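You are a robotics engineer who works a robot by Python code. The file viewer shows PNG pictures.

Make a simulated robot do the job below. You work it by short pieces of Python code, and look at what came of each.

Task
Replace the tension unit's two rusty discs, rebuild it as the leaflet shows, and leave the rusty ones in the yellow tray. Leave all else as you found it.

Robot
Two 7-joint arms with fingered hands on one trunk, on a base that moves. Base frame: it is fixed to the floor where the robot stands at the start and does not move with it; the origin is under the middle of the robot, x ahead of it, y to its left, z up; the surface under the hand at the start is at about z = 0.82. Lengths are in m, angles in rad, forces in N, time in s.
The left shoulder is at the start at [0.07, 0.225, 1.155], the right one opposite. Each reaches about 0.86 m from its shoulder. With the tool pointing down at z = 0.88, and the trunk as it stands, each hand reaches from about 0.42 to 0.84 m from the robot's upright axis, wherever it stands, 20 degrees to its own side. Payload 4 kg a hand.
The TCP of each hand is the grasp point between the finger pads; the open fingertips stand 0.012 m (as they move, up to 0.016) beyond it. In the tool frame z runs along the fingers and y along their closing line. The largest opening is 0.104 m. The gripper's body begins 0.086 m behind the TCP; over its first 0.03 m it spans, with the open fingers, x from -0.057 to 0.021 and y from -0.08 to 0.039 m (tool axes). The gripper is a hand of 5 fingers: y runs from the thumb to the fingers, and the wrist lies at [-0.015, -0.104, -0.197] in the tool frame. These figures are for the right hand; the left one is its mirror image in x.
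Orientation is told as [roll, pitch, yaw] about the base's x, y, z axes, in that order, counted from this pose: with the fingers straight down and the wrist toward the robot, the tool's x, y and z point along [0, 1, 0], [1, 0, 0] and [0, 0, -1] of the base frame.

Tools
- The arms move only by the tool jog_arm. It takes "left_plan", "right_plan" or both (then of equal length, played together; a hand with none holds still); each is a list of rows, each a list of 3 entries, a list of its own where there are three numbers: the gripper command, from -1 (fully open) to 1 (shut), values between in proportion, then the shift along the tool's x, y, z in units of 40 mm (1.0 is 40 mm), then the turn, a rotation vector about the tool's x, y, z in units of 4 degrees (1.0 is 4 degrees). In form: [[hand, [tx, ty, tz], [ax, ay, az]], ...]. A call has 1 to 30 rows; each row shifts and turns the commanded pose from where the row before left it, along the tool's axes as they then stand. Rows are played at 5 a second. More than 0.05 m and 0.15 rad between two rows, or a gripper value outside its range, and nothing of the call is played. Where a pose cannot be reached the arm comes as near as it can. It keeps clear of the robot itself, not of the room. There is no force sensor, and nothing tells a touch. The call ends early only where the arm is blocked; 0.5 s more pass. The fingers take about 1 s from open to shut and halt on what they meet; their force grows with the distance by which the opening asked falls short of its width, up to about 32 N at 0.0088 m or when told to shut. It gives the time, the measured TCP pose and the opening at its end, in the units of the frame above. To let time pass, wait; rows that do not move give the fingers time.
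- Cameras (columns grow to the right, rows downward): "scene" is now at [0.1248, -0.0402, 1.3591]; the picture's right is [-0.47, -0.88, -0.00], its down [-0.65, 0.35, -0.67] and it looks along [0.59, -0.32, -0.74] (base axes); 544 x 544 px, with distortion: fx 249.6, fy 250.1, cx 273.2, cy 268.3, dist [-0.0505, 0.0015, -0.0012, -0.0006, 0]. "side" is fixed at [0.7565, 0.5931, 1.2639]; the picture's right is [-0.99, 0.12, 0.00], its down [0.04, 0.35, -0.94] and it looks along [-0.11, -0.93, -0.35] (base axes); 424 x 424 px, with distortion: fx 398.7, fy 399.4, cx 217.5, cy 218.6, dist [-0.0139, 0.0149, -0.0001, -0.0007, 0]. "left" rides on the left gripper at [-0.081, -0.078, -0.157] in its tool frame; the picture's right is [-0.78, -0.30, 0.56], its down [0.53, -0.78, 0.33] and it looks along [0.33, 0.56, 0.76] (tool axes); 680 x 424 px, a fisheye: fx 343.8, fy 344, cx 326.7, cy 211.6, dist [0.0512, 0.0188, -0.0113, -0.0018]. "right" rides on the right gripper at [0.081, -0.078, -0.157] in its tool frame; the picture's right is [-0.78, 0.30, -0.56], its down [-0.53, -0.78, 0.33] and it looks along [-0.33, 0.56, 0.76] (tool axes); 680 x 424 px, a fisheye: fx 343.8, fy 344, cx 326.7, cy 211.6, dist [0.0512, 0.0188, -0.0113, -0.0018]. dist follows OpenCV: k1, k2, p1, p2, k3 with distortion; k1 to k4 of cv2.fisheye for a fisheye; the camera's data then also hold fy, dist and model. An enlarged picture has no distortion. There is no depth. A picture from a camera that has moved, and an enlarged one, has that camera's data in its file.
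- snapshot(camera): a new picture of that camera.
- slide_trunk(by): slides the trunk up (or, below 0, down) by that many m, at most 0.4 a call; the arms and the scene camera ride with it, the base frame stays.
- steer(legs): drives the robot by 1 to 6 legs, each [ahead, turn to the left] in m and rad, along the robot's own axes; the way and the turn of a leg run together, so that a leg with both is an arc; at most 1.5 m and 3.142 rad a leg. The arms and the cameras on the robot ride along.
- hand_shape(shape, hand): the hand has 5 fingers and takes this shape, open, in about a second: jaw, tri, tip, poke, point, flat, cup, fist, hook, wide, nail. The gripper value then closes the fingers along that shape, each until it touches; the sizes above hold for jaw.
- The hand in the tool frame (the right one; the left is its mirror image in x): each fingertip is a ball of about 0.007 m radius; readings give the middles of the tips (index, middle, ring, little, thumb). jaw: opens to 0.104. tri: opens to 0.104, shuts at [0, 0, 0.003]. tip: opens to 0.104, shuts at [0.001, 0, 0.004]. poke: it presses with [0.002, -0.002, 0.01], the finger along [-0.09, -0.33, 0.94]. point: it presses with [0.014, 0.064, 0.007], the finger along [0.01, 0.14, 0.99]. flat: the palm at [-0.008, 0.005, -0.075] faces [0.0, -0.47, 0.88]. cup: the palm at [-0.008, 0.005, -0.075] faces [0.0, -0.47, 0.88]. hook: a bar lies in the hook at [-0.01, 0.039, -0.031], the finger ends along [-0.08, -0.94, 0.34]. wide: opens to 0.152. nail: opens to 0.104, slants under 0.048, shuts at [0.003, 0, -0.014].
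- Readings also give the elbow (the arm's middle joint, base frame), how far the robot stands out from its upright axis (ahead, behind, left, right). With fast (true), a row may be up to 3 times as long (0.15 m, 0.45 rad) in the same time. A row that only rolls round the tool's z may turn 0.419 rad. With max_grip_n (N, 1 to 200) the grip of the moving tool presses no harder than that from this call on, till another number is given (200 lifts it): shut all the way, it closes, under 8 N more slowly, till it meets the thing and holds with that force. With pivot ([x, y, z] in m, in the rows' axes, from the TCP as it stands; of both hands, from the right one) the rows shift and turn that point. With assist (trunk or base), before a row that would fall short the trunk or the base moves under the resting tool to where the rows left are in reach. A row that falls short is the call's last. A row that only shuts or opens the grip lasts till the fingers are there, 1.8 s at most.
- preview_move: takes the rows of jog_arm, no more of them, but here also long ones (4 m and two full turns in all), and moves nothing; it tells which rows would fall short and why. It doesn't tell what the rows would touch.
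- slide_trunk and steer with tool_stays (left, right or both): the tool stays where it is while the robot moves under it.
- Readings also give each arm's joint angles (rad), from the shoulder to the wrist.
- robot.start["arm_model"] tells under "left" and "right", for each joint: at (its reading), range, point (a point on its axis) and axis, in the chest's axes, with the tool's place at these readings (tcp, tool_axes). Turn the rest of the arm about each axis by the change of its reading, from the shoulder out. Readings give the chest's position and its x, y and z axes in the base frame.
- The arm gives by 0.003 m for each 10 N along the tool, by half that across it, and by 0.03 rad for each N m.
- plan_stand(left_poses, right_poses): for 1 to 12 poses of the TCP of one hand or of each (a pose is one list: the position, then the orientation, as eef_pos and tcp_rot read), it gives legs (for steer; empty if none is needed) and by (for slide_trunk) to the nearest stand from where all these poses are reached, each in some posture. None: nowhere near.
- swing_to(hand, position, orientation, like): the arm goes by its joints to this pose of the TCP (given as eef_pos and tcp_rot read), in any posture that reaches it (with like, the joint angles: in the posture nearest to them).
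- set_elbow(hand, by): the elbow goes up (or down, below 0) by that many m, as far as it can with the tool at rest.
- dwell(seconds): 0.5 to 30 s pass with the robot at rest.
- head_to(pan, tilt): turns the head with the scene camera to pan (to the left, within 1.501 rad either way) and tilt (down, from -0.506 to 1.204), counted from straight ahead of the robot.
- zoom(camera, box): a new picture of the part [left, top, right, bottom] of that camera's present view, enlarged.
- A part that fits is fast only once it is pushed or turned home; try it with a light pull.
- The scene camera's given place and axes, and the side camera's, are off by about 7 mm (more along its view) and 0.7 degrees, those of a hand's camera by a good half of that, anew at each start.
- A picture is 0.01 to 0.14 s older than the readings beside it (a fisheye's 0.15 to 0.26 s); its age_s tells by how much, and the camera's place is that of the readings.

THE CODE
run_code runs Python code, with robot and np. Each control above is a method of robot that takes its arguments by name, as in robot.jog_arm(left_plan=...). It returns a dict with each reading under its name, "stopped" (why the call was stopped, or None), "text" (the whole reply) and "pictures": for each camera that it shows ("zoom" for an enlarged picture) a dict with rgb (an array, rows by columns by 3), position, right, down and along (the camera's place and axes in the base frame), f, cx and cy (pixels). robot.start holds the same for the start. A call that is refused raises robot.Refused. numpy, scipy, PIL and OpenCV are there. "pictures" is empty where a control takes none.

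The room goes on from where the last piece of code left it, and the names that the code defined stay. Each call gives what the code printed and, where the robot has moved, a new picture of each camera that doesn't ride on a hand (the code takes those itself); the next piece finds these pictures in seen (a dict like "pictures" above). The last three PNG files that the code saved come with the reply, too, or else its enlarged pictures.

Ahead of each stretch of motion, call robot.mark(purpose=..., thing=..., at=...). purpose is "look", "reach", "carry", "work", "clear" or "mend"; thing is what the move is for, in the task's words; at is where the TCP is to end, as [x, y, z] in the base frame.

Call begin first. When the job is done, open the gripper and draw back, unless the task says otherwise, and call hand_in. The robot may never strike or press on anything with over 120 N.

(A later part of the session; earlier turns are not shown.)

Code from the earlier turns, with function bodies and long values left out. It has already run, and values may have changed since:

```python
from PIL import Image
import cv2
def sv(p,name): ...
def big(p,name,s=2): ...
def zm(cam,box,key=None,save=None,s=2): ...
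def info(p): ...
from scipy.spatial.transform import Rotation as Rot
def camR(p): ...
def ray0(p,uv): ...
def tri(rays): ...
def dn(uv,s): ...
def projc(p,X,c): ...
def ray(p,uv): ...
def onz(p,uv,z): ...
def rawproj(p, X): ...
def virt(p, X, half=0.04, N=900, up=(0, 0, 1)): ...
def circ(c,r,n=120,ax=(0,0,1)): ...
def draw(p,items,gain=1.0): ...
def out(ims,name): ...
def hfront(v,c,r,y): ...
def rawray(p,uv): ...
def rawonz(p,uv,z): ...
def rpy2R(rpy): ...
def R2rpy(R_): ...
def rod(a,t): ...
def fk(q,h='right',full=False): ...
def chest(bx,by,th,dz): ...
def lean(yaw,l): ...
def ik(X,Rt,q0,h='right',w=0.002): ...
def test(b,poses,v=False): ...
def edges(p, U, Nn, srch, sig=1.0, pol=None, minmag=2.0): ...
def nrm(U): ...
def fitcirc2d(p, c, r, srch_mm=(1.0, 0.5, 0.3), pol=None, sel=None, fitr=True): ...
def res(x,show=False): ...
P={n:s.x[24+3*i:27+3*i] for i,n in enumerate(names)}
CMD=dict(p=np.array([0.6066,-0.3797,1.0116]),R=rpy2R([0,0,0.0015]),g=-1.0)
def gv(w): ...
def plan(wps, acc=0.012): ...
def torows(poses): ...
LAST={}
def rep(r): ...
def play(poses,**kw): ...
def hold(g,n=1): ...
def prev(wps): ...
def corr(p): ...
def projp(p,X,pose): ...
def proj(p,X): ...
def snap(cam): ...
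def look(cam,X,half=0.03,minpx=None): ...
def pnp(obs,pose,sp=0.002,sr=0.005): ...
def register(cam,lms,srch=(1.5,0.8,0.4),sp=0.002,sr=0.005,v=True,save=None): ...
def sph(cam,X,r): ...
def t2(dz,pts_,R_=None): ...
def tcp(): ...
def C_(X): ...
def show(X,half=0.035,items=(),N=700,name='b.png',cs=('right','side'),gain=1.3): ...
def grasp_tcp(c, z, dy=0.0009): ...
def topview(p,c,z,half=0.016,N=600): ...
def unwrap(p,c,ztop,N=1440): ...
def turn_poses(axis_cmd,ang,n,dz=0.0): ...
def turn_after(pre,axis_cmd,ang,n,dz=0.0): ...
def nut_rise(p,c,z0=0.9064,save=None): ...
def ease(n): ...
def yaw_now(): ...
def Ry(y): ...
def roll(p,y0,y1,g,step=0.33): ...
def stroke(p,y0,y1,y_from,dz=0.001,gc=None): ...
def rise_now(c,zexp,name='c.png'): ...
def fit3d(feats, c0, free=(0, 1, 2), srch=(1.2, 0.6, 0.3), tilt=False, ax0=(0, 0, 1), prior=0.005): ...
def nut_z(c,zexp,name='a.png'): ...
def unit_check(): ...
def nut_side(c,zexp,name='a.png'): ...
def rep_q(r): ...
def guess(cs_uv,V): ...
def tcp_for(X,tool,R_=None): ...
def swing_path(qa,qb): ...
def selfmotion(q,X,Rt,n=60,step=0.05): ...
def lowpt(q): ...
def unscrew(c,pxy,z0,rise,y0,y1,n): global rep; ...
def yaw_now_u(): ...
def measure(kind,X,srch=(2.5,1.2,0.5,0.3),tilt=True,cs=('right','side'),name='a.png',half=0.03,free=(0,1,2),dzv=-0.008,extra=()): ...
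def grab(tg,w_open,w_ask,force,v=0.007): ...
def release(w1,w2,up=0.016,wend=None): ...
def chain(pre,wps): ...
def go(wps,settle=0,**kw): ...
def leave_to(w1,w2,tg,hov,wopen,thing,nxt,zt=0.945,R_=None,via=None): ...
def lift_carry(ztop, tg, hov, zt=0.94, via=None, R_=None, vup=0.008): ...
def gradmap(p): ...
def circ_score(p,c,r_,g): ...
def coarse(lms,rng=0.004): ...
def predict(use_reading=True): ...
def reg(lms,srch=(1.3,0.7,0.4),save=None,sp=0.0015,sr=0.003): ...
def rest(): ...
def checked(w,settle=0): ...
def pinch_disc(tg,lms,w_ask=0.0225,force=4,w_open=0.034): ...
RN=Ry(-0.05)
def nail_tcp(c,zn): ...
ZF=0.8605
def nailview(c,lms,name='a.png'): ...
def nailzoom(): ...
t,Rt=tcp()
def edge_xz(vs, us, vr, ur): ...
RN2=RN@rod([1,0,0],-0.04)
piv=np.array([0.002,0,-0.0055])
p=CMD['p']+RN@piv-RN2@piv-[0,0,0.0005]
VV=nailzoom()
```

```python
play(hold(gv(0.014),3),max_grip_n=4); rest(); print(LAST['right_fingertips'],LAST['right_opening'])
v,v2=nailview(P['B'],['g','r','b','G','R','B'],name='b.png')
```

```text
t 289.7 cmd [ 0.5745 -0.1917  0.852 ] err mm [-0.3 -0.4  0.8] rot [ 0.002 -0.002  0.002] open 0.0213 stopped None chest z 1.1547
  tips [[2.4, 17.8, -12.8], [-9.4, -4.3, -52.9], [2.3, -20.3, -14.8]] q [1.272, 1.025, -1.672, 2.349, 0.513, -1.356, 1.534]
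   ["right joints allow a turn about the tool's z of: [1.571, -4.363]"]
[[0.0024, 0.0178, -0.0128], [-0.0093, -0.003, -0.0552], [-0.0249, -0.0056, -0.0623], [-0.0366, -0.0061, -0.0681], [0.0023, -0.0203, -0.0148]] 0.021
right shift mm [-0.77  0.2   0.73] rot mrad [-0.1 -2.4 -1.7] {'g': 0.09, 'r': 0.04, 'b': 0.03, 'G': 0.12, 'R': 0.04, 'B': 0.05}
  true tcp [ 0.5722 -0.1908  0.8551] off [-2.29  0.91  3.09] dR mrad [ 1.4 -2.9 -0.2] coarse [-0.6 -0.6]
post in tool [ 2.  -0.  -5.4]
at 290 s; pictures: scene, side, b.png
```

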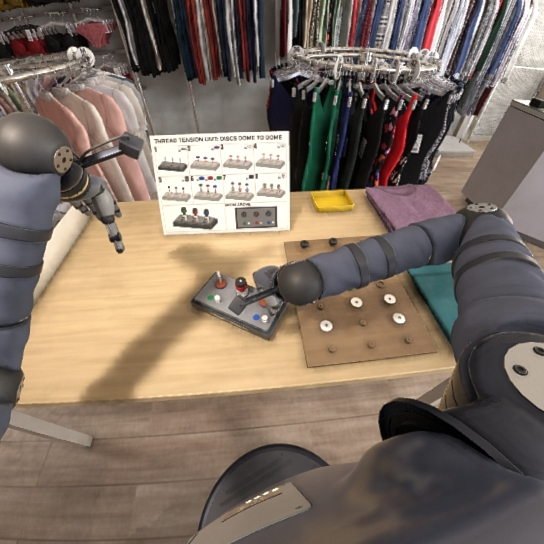

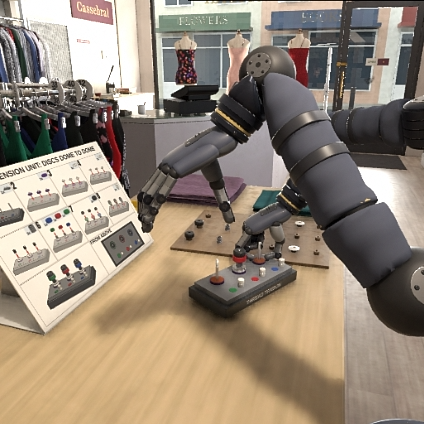

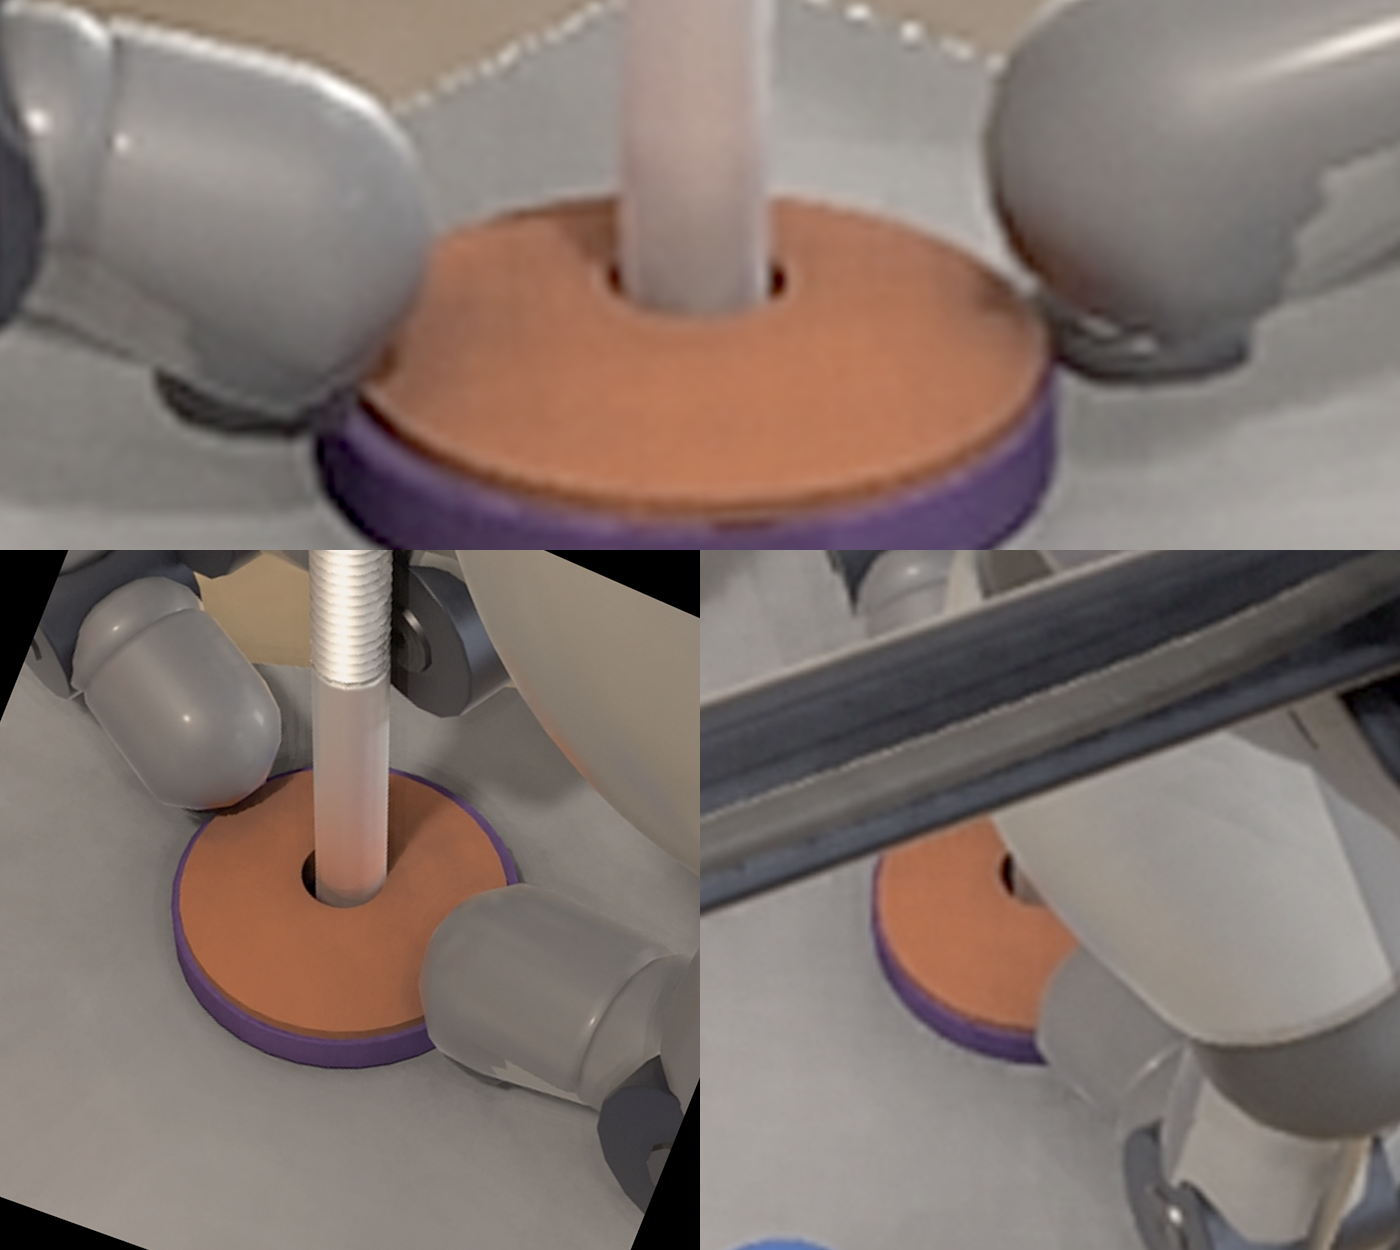

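```python
robot.mark(purpose='carry',thing='rusty disc of the blue post',at=[0.88,-0.585,0.84])
go([dict(p=CMD['p']+[0,0,0.006],v=0.003)]); rest(); print(LAST['right_fingertips'],LAST['right_opening'])
v,v2=nailview(P['B'],['g','r','b','G','R','B'],name='b.png')
V=show(np.r_[P['B'][:2],0.866],half=0.028,name='a.png')
```

```text
t 291.1 cmd [ 0.5745 -0.1917  0.858 ] err mm [-1.2 -0.5 -0.2] rot [ 0.002 -0.002  0.002] open 0.0209 stopped None chest z 1.1547
  tips [[2.4, 17.8, -12.8], [-9.3, -3.0, -55.2], [2.3, -20.3, -14.8]] q [1.279, 1.031, -1.665, 2.358, 0.524, -1.363, 1.531]
   ["right joints allow a turn about the tool's z of: [1.396, -4.363]"]
[[0.0024, 0.0178, -0.0128], [-0.0093, -0.003, -0.0552], [-0.0245, -0.0051, -0.0621], [-0.0366, -0.0061, -0.0681], [0.0023, -0.0203, -0.0148]] 0.0209
right shift mm [-0.07 -0.02 -0.76] rot mrad [-0.1 -2.9 -1.4] {'g': 0.08, 'r': 0.05, 'b': 0.03, 'G': 0.1, 'R': 0.05, 'B': 0.08}
  true tcp [ 0.5713 -0.1916  0.8591] off [-3.19  0.13  1.03] dR mrad [ 1.4 -3.4  0.1] coarse [0.4 0. ]
post in tool [ 2.8  0.7 -1.4]
at 292 s; pictures: scene, side, b.png, a.png
```

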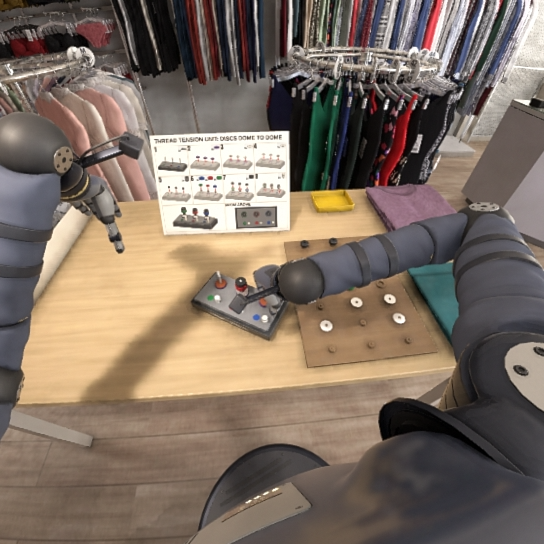

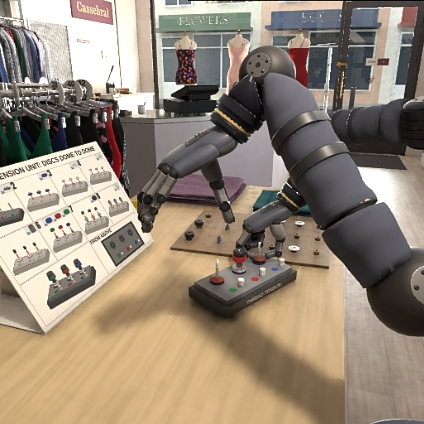

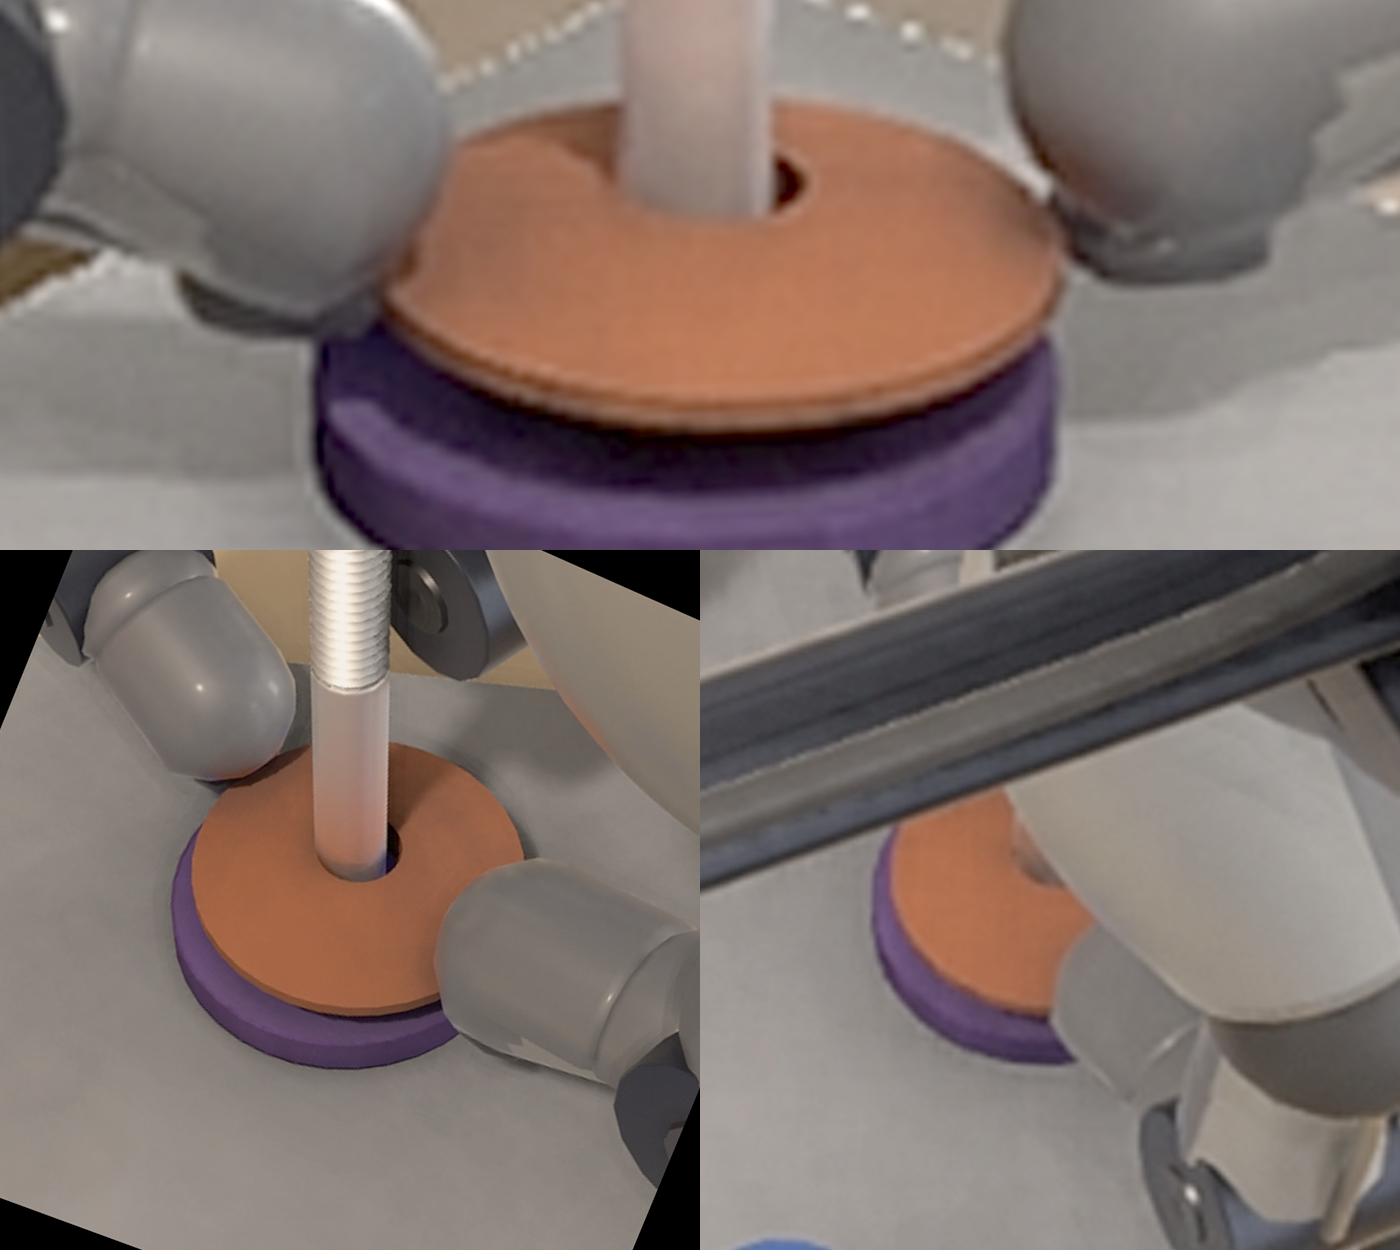

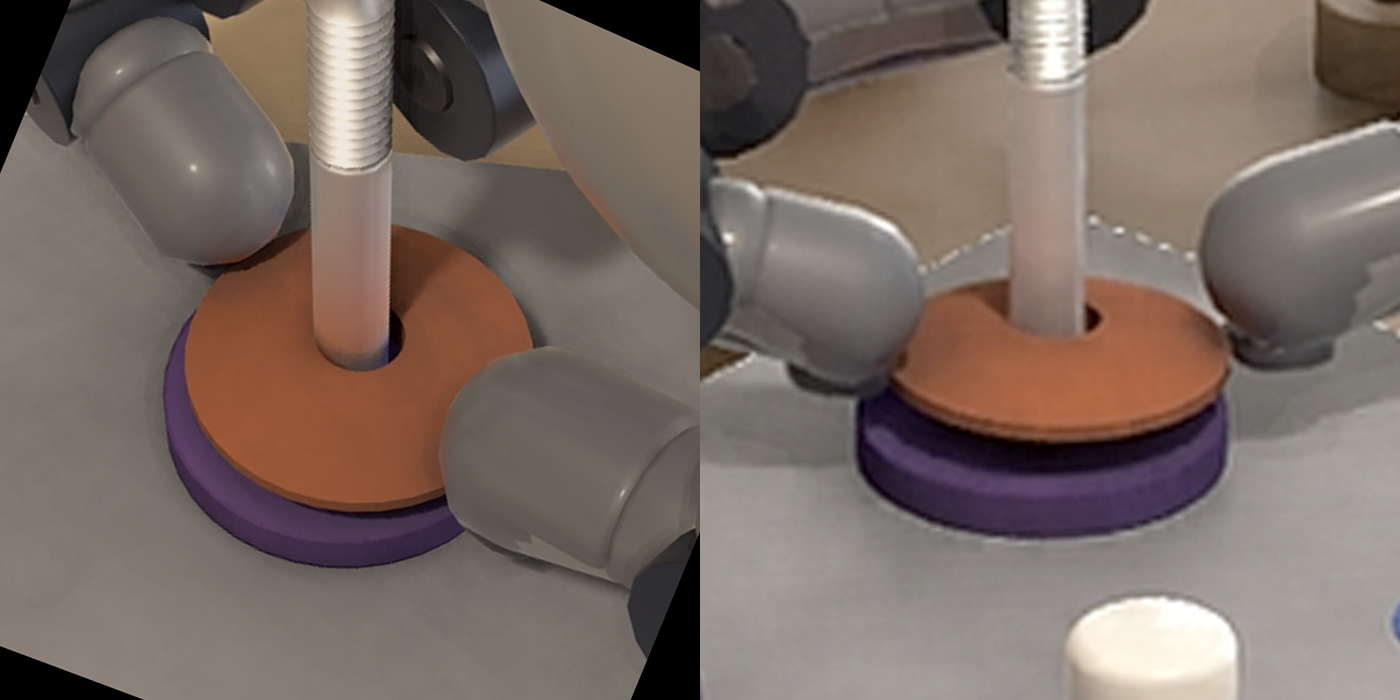

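```python
import inspect
v,v2=nailview(P['B'],['g','r','b','G','R','B'])
s=snap('scene'); big(s,'b.png',2)
print(tcp())
```

```text
right shift mm [-0.39  0.08 -0.13] rot mrad [ 0.7 -2.9 -1.2] {'g': 0.09, 'r': 0.06, 'b': 0.05, 'G': 0.1, 'R': 0.08, 'B': 0.08}
  true tcp [ 0.5714 -0.1916  0.859 ] off [-3.17  0.13  0.98] dR mrad [ 2.2 -3.4  0.3] coarse [-0.2  0. ]
post in tool [ 2.8  0.7 -1.4]
(array([ 0.5714, -0.1916,  0.859 ]), array([[ 0.0496,  0.9978,  0.0433],
       [ 0.9988, -0.0497,  0.0002],
       [ 0.0023,  0.0432, -0.9991]]))
at 292 s; pictures: a.png, b.png
```

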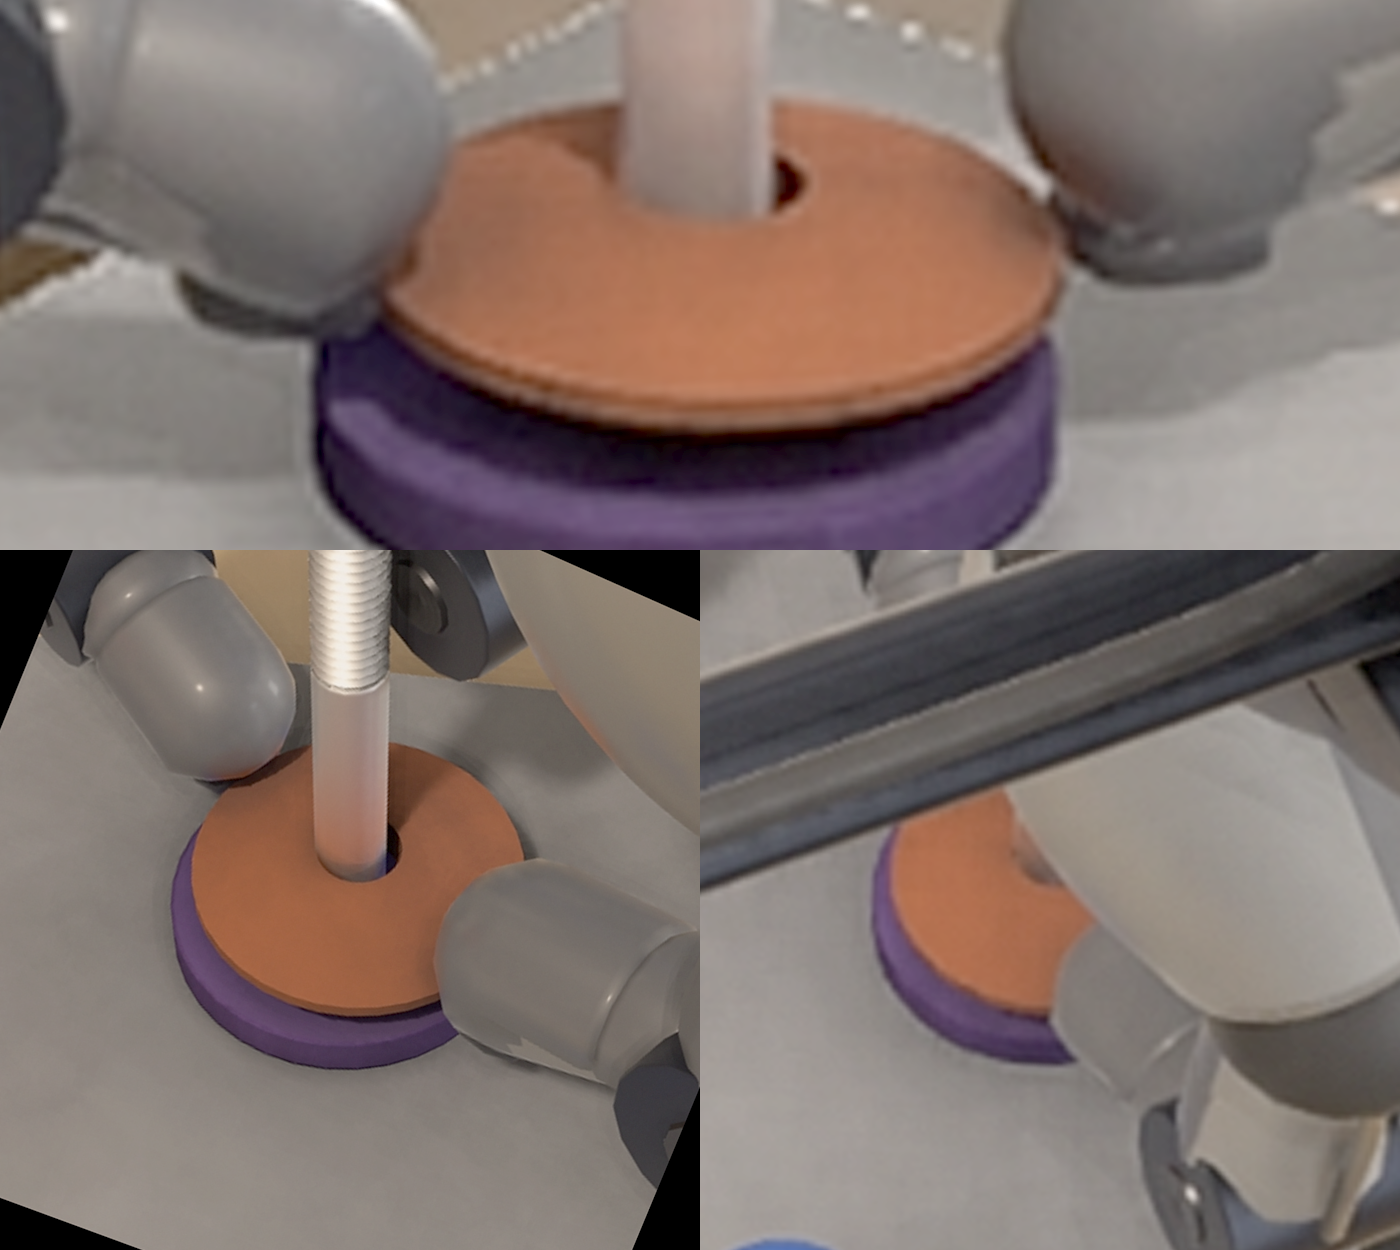

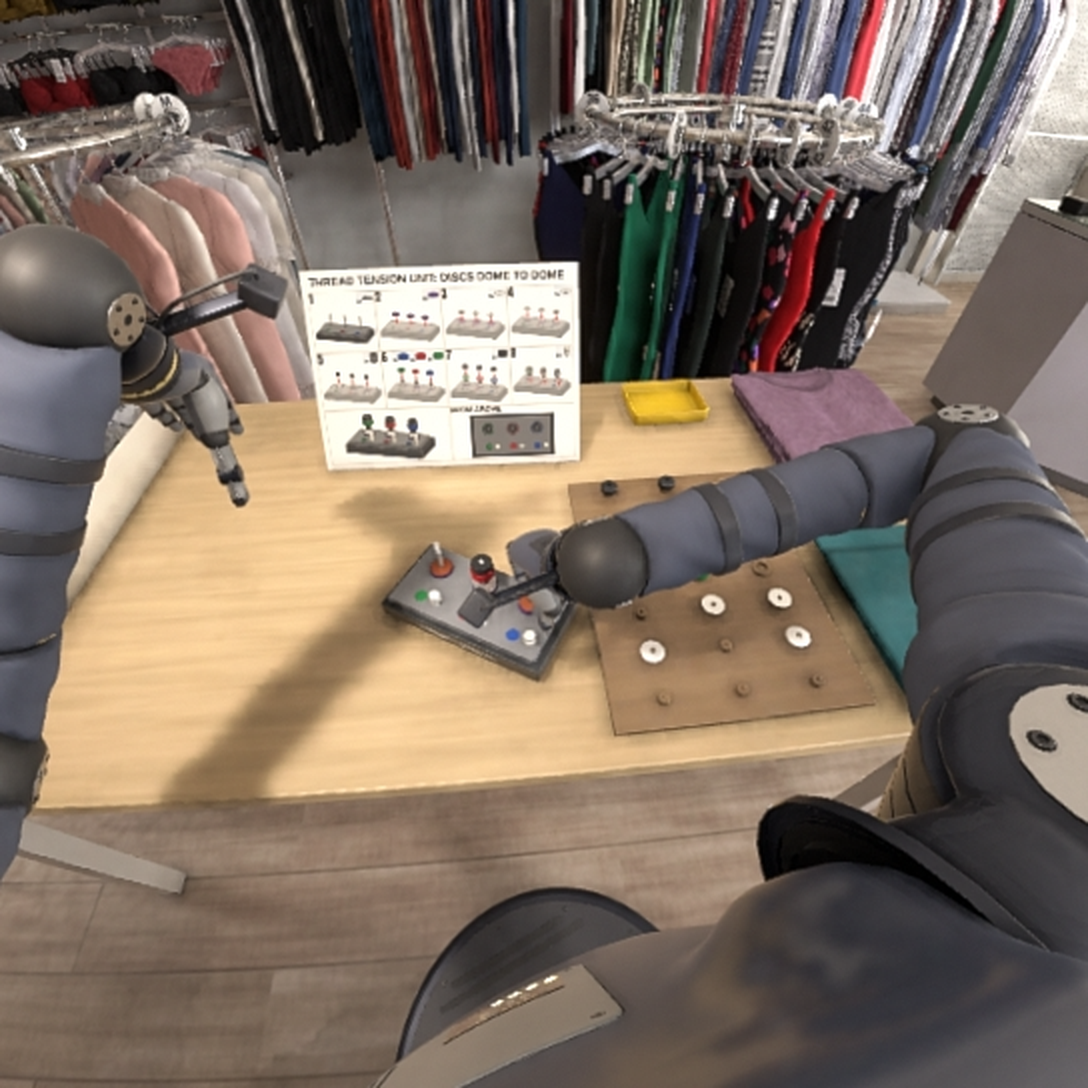

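```python
p0=CMD['p'].copy()
w=[dict(p=p0+[0.0008,0.0002,0.008],v=0.004),dict(p=p0+[0.0008,0.0002,0.049],v=0.006)]
checked(w)
predict()
t,Rt=tcp(); X=t+Rt@np.array([0.0025,0,-0.007])
print(t,X,LAST['right_opening'])
V=show(X-[0,0,0.015],0.045,name='a.png')
```

```text
t 294.1 cmd [ 0.5753 -0.1915  0.907 ] err mm [ 0.3  1.3 -0.5] rot [ 0.002 -0.002  0.002] open 0.0151 stopped None chest z 1.1573
  tips [[3.1, 13.4, -14.2], [-9.3, -3.7, -47.8], [1.8, -16.2, -16.1]] q [1.379, 1.04, -1.593, 2.398, 0.681, -1.426, 1.485]
   ["right joints allow a turn about the tool's z of: [1.396, -4.363]"]
[ 0.5731 -0.1903  0.9076] [ 0.5729 -0.1878  0.9146] 0.015
at 295 s; pictures: scene, side, a.png
```

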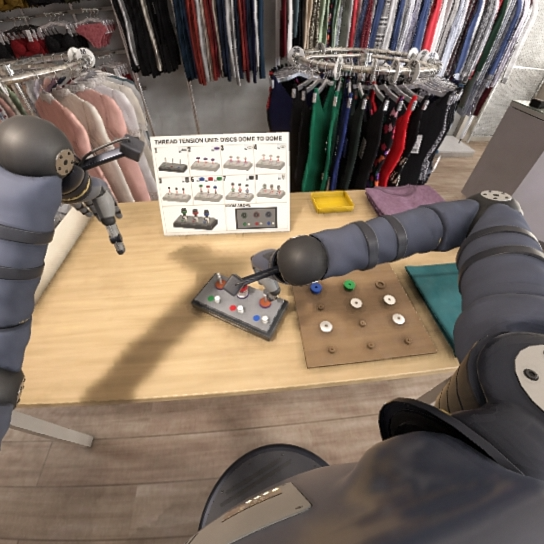

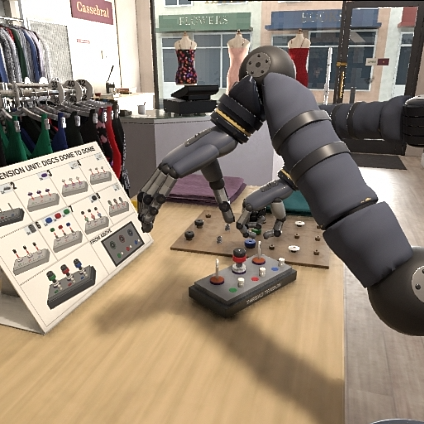

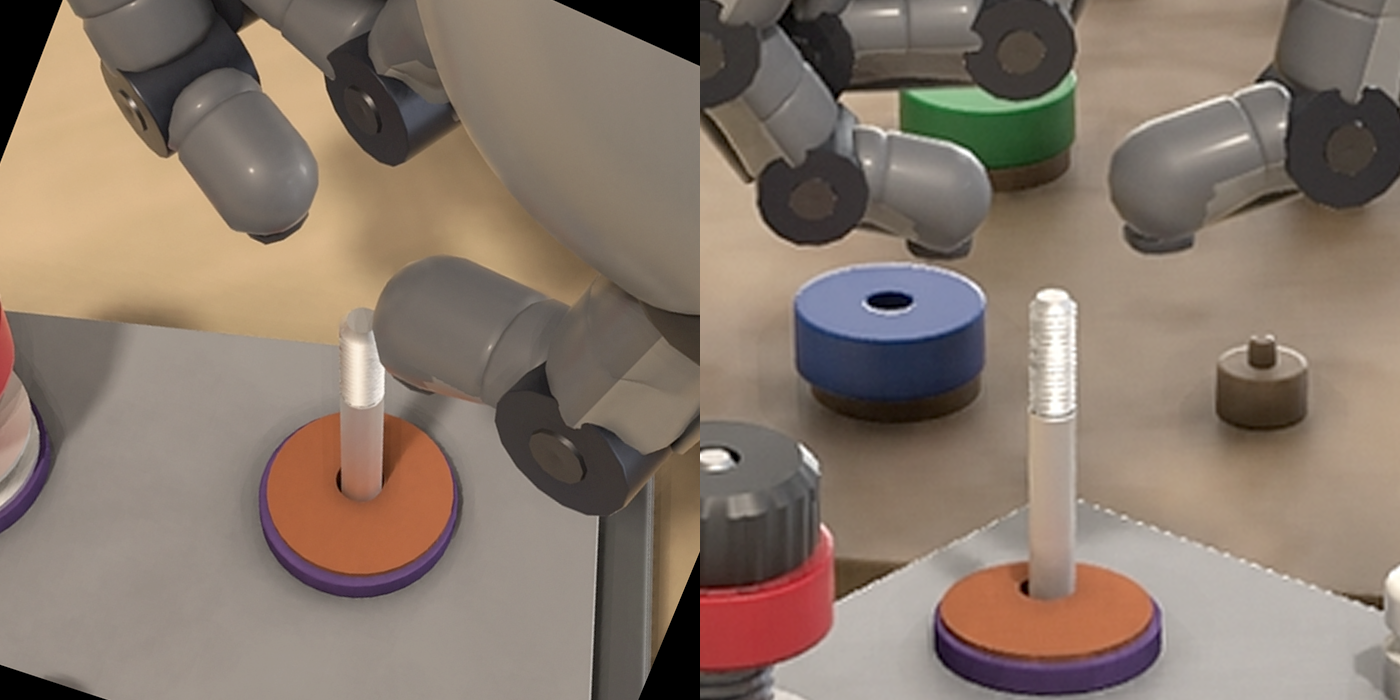

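```python
reg(['g','r','b','G','R','B'])
VV=nailzoom()
t,Rt=tcp(); print(LAST['right_fingertips'])
X=np.r_[P['B'][:2],ZF]
v=virt(look('side',X,0.025),X+[0,0,0.002],0.02,900); v2=virt(look('right',X,0.025),X,0.02,900)
out([draw(v,[],1.5),draw(v2,[],1.5)],'b.png')
```

```text
right shift mm [-0.99  0.21  0.95] rot mrad [-0.3 -2.7 -1.5] {'g': 0.06, 'r': 0.03, 'b': 0.04, 'G': 0.09, 'R': 0.03, 'B': 0.05}
  true tcp [ 0.573  -0.1899  0.9087] off [-2.28  1.62  1.63] dR mrad [ 1.2 -3.2  0. ] coarse [-0.4  0. ]
[[0.0037, 0.0151, -0.0145], [-0.0092, -0.0036, -0.0465], [-0.0249, -0.0069, -0.0548], [-0.0372, -0.0078, -0.0617], [0.0024, -0.0148, -0.0154]]
at 295 s; pictures: a.png, b.png
```

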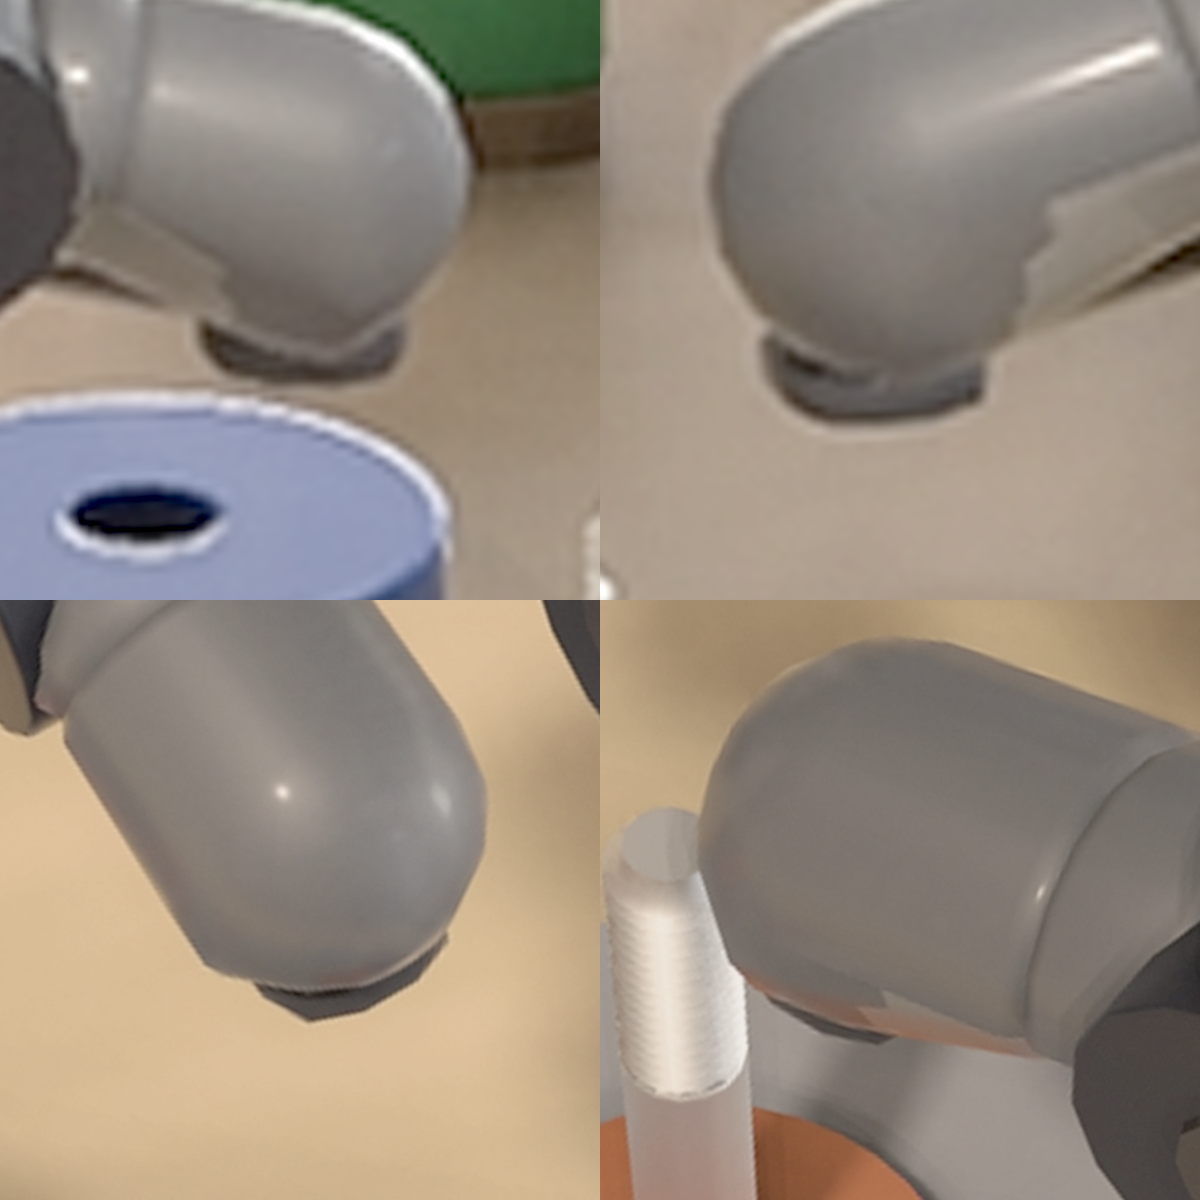

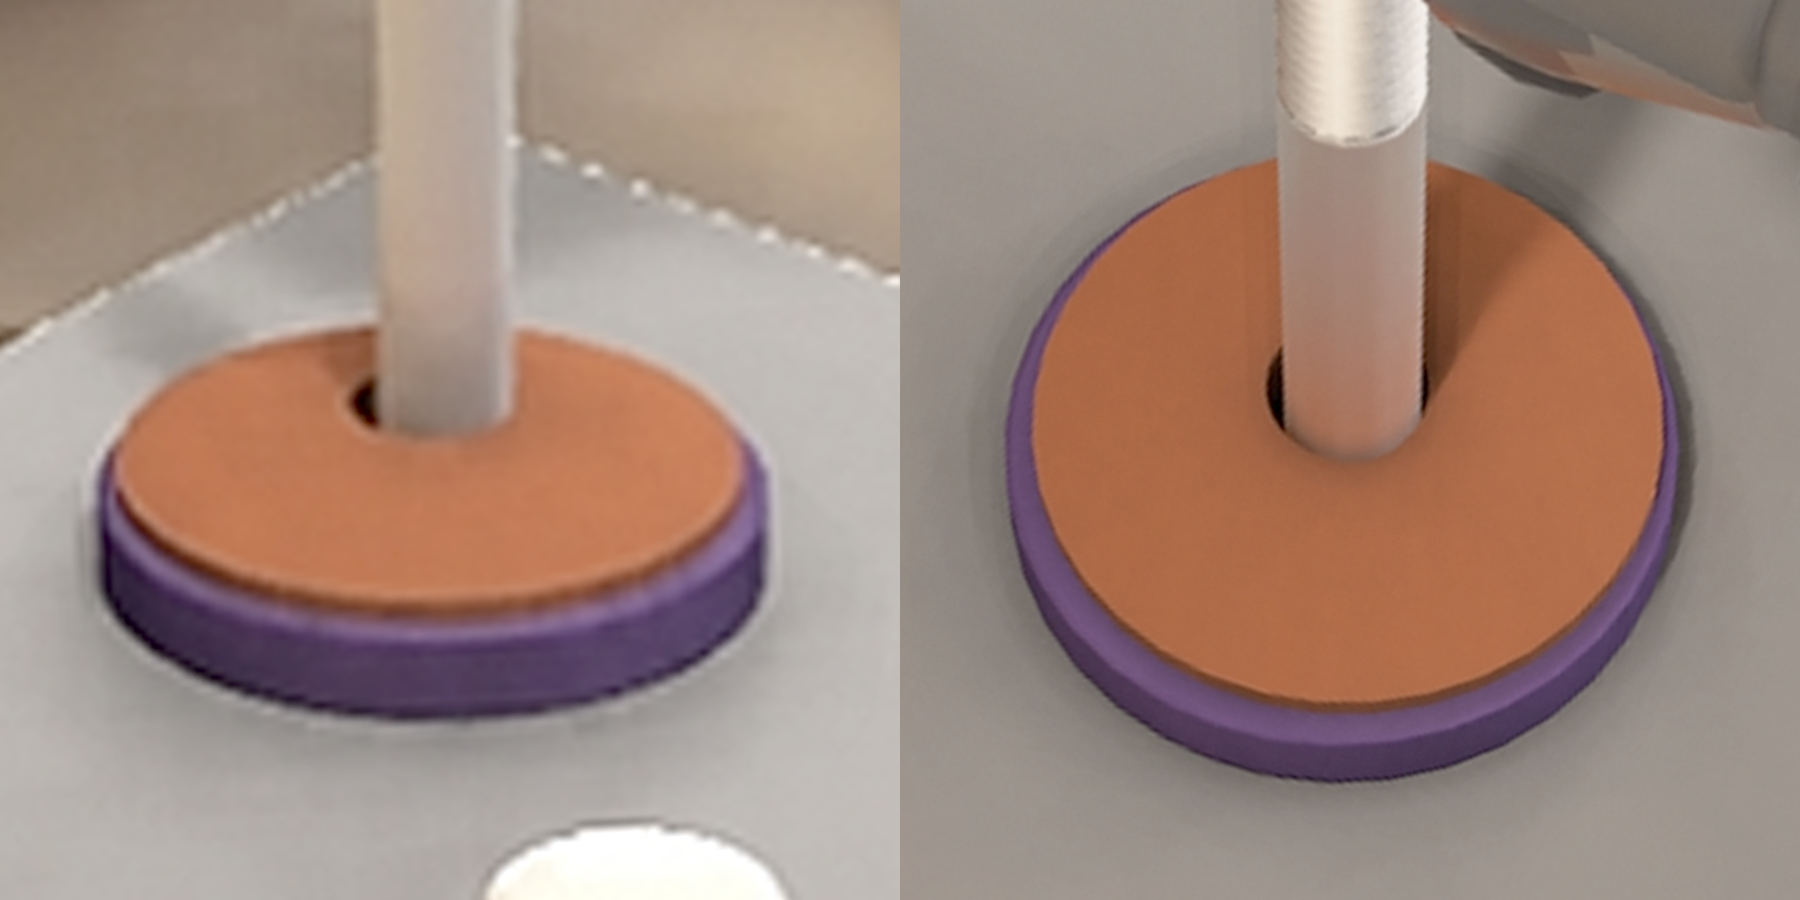

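```python
RN3=Ry(-0.05)@Rot.from_rotvec([-0.063,0,0]).as_matrix()
print(RN3, RN2)
assert RN3[2,1]>RN2[2,1]
X=np.r_[P['B'][:2],ZF]
tg=X-RN3@np.array([0.0023,0.0006,-0.006]); tg[2]=0.8544
q=tg-np.array([-0.0024,0.0009,0.0028]); print(tg,q)
robot.mark(purpose='mend',thing='rusty disc',at=tg.tolist())
w=[dict(p=q+[0,0,0.03],R=RN3,g=gv(0.031),v=0.012),dict(p=q+[0,0,0.008],g=gv(0.031),v=0.012),dict(p=q+[0,0,0.001],g=gv(0.027),v=0.004)]
checked(w)
v,v2=nailview(P['B'],['g','r','b','G','R','B']); print(LAST['right_opening'],LAST['right_fingertips'])
```

```text
[[ 0.05    0.9968  0.0629]
 [ 0.9988 -0.0499 -0.0031]
 [ 0.      0.063  -0.998 ]] [[ 0.05    0.998   0.0399]
 [ 0.9988 -0.0499 -0.002 ]
 [ 0.      0.04   -0.9992]]
[ 0.5718 -0.1911  0.8544] [ 0.5742 -0.192   0.8516]
t 296.4 cmd [ 0.5742 -0.192   0.8526] err mm [ 2.6 -0.9 -0.3] rot [0.    0.001 0.004] open 0.027 stopped None chest z 1.1573
  tips [[1.8, 21.9, -14.2], [-9.2, -3.6, -46.5], [1.4, -21.2, -14.6]] q [1.239, 1.03, -1.66, 2.349, 0.469, -1.356, 1.536]
   ["right joints allow a turn about the tool's z of: [1.396, -4.363]"]
right shift mm [-0.22  0.18  1.04] rot mrad [ 0.1  1.3 -0.9] {'g': 0.1, 'r': 0.05, 'b': 0.03, 'G': 0.11, 'R': 0.05, 'B': 0.04}
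  true tcp [ 0.5731 -0.1919  0.8547] off [-1.04  0.04  2.15] dR mrad [1.6 0.8 0.6] coarse [0.2 0.2]
post in tool [ 3.1 -0.8 -5.8]
0.0265 [[0.0021, 0.0212, -0.0133], [-0.0092, -0.0036, -0.0465], [-0.0249, -0.0069, -0.0548], [-0.0365, -0.0088, -0.0612], [0.0014, -0.0212, -0.0146]]
at 297 s; pictures: scene, side, a.png
```

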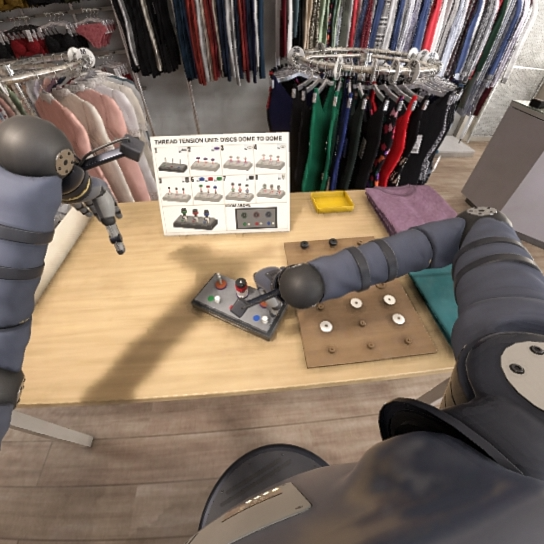

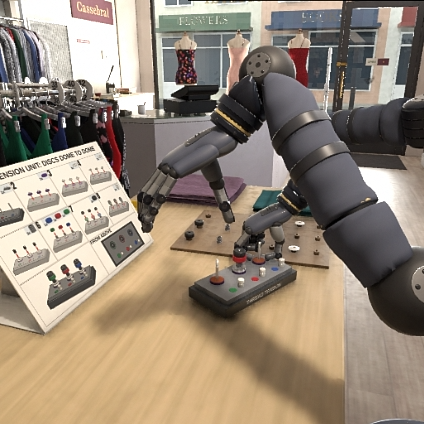

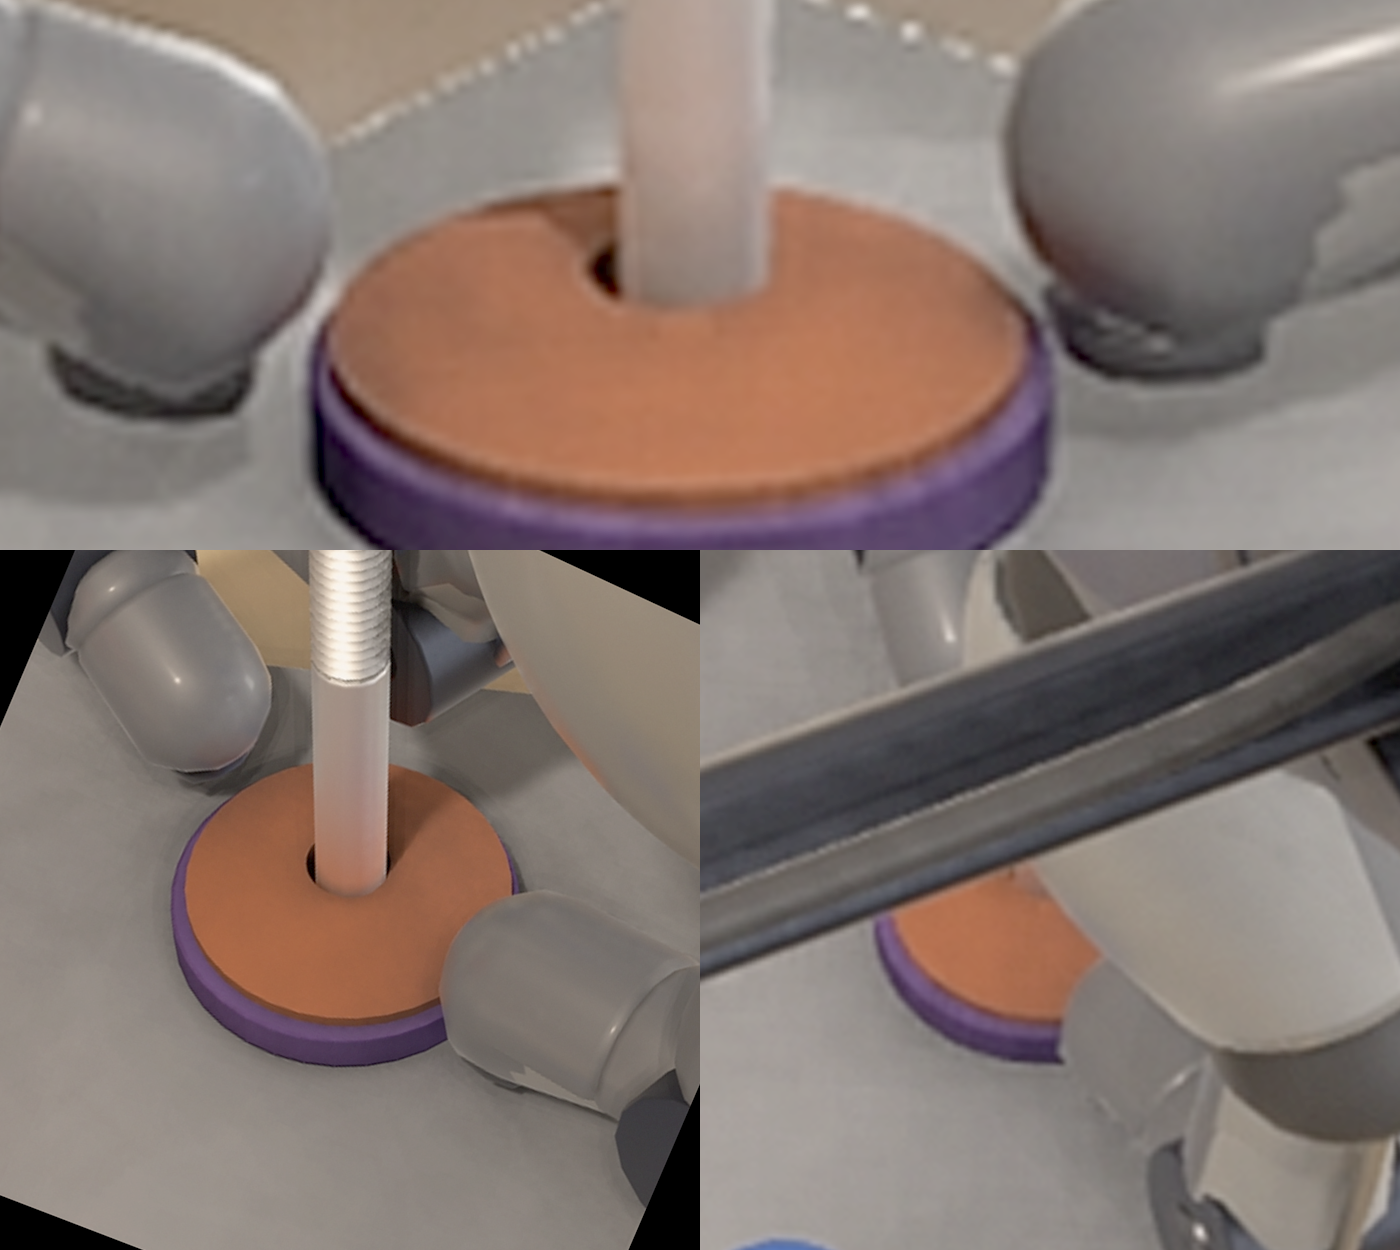

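```python
VV0=VV
VV=nailzoom()
t,Rt=tcp()
def grid(im,step=50):
    im=im.copy()
    for k in range(0,im.shape[0],step):
        for j in range(0,im.shape[1],step):
            cv2.circle(im,(j,k),1,(255,255,0) if (k%100 or j%100) else (255,0,0),-1)
    return im
im=np.array(Image.open('a.png')); Image.fromarray(grid(im)).save('a.png')
big(snap('left'),'b.png',1)
```

```text
at 297 s; pictures: a.png, b.png
```

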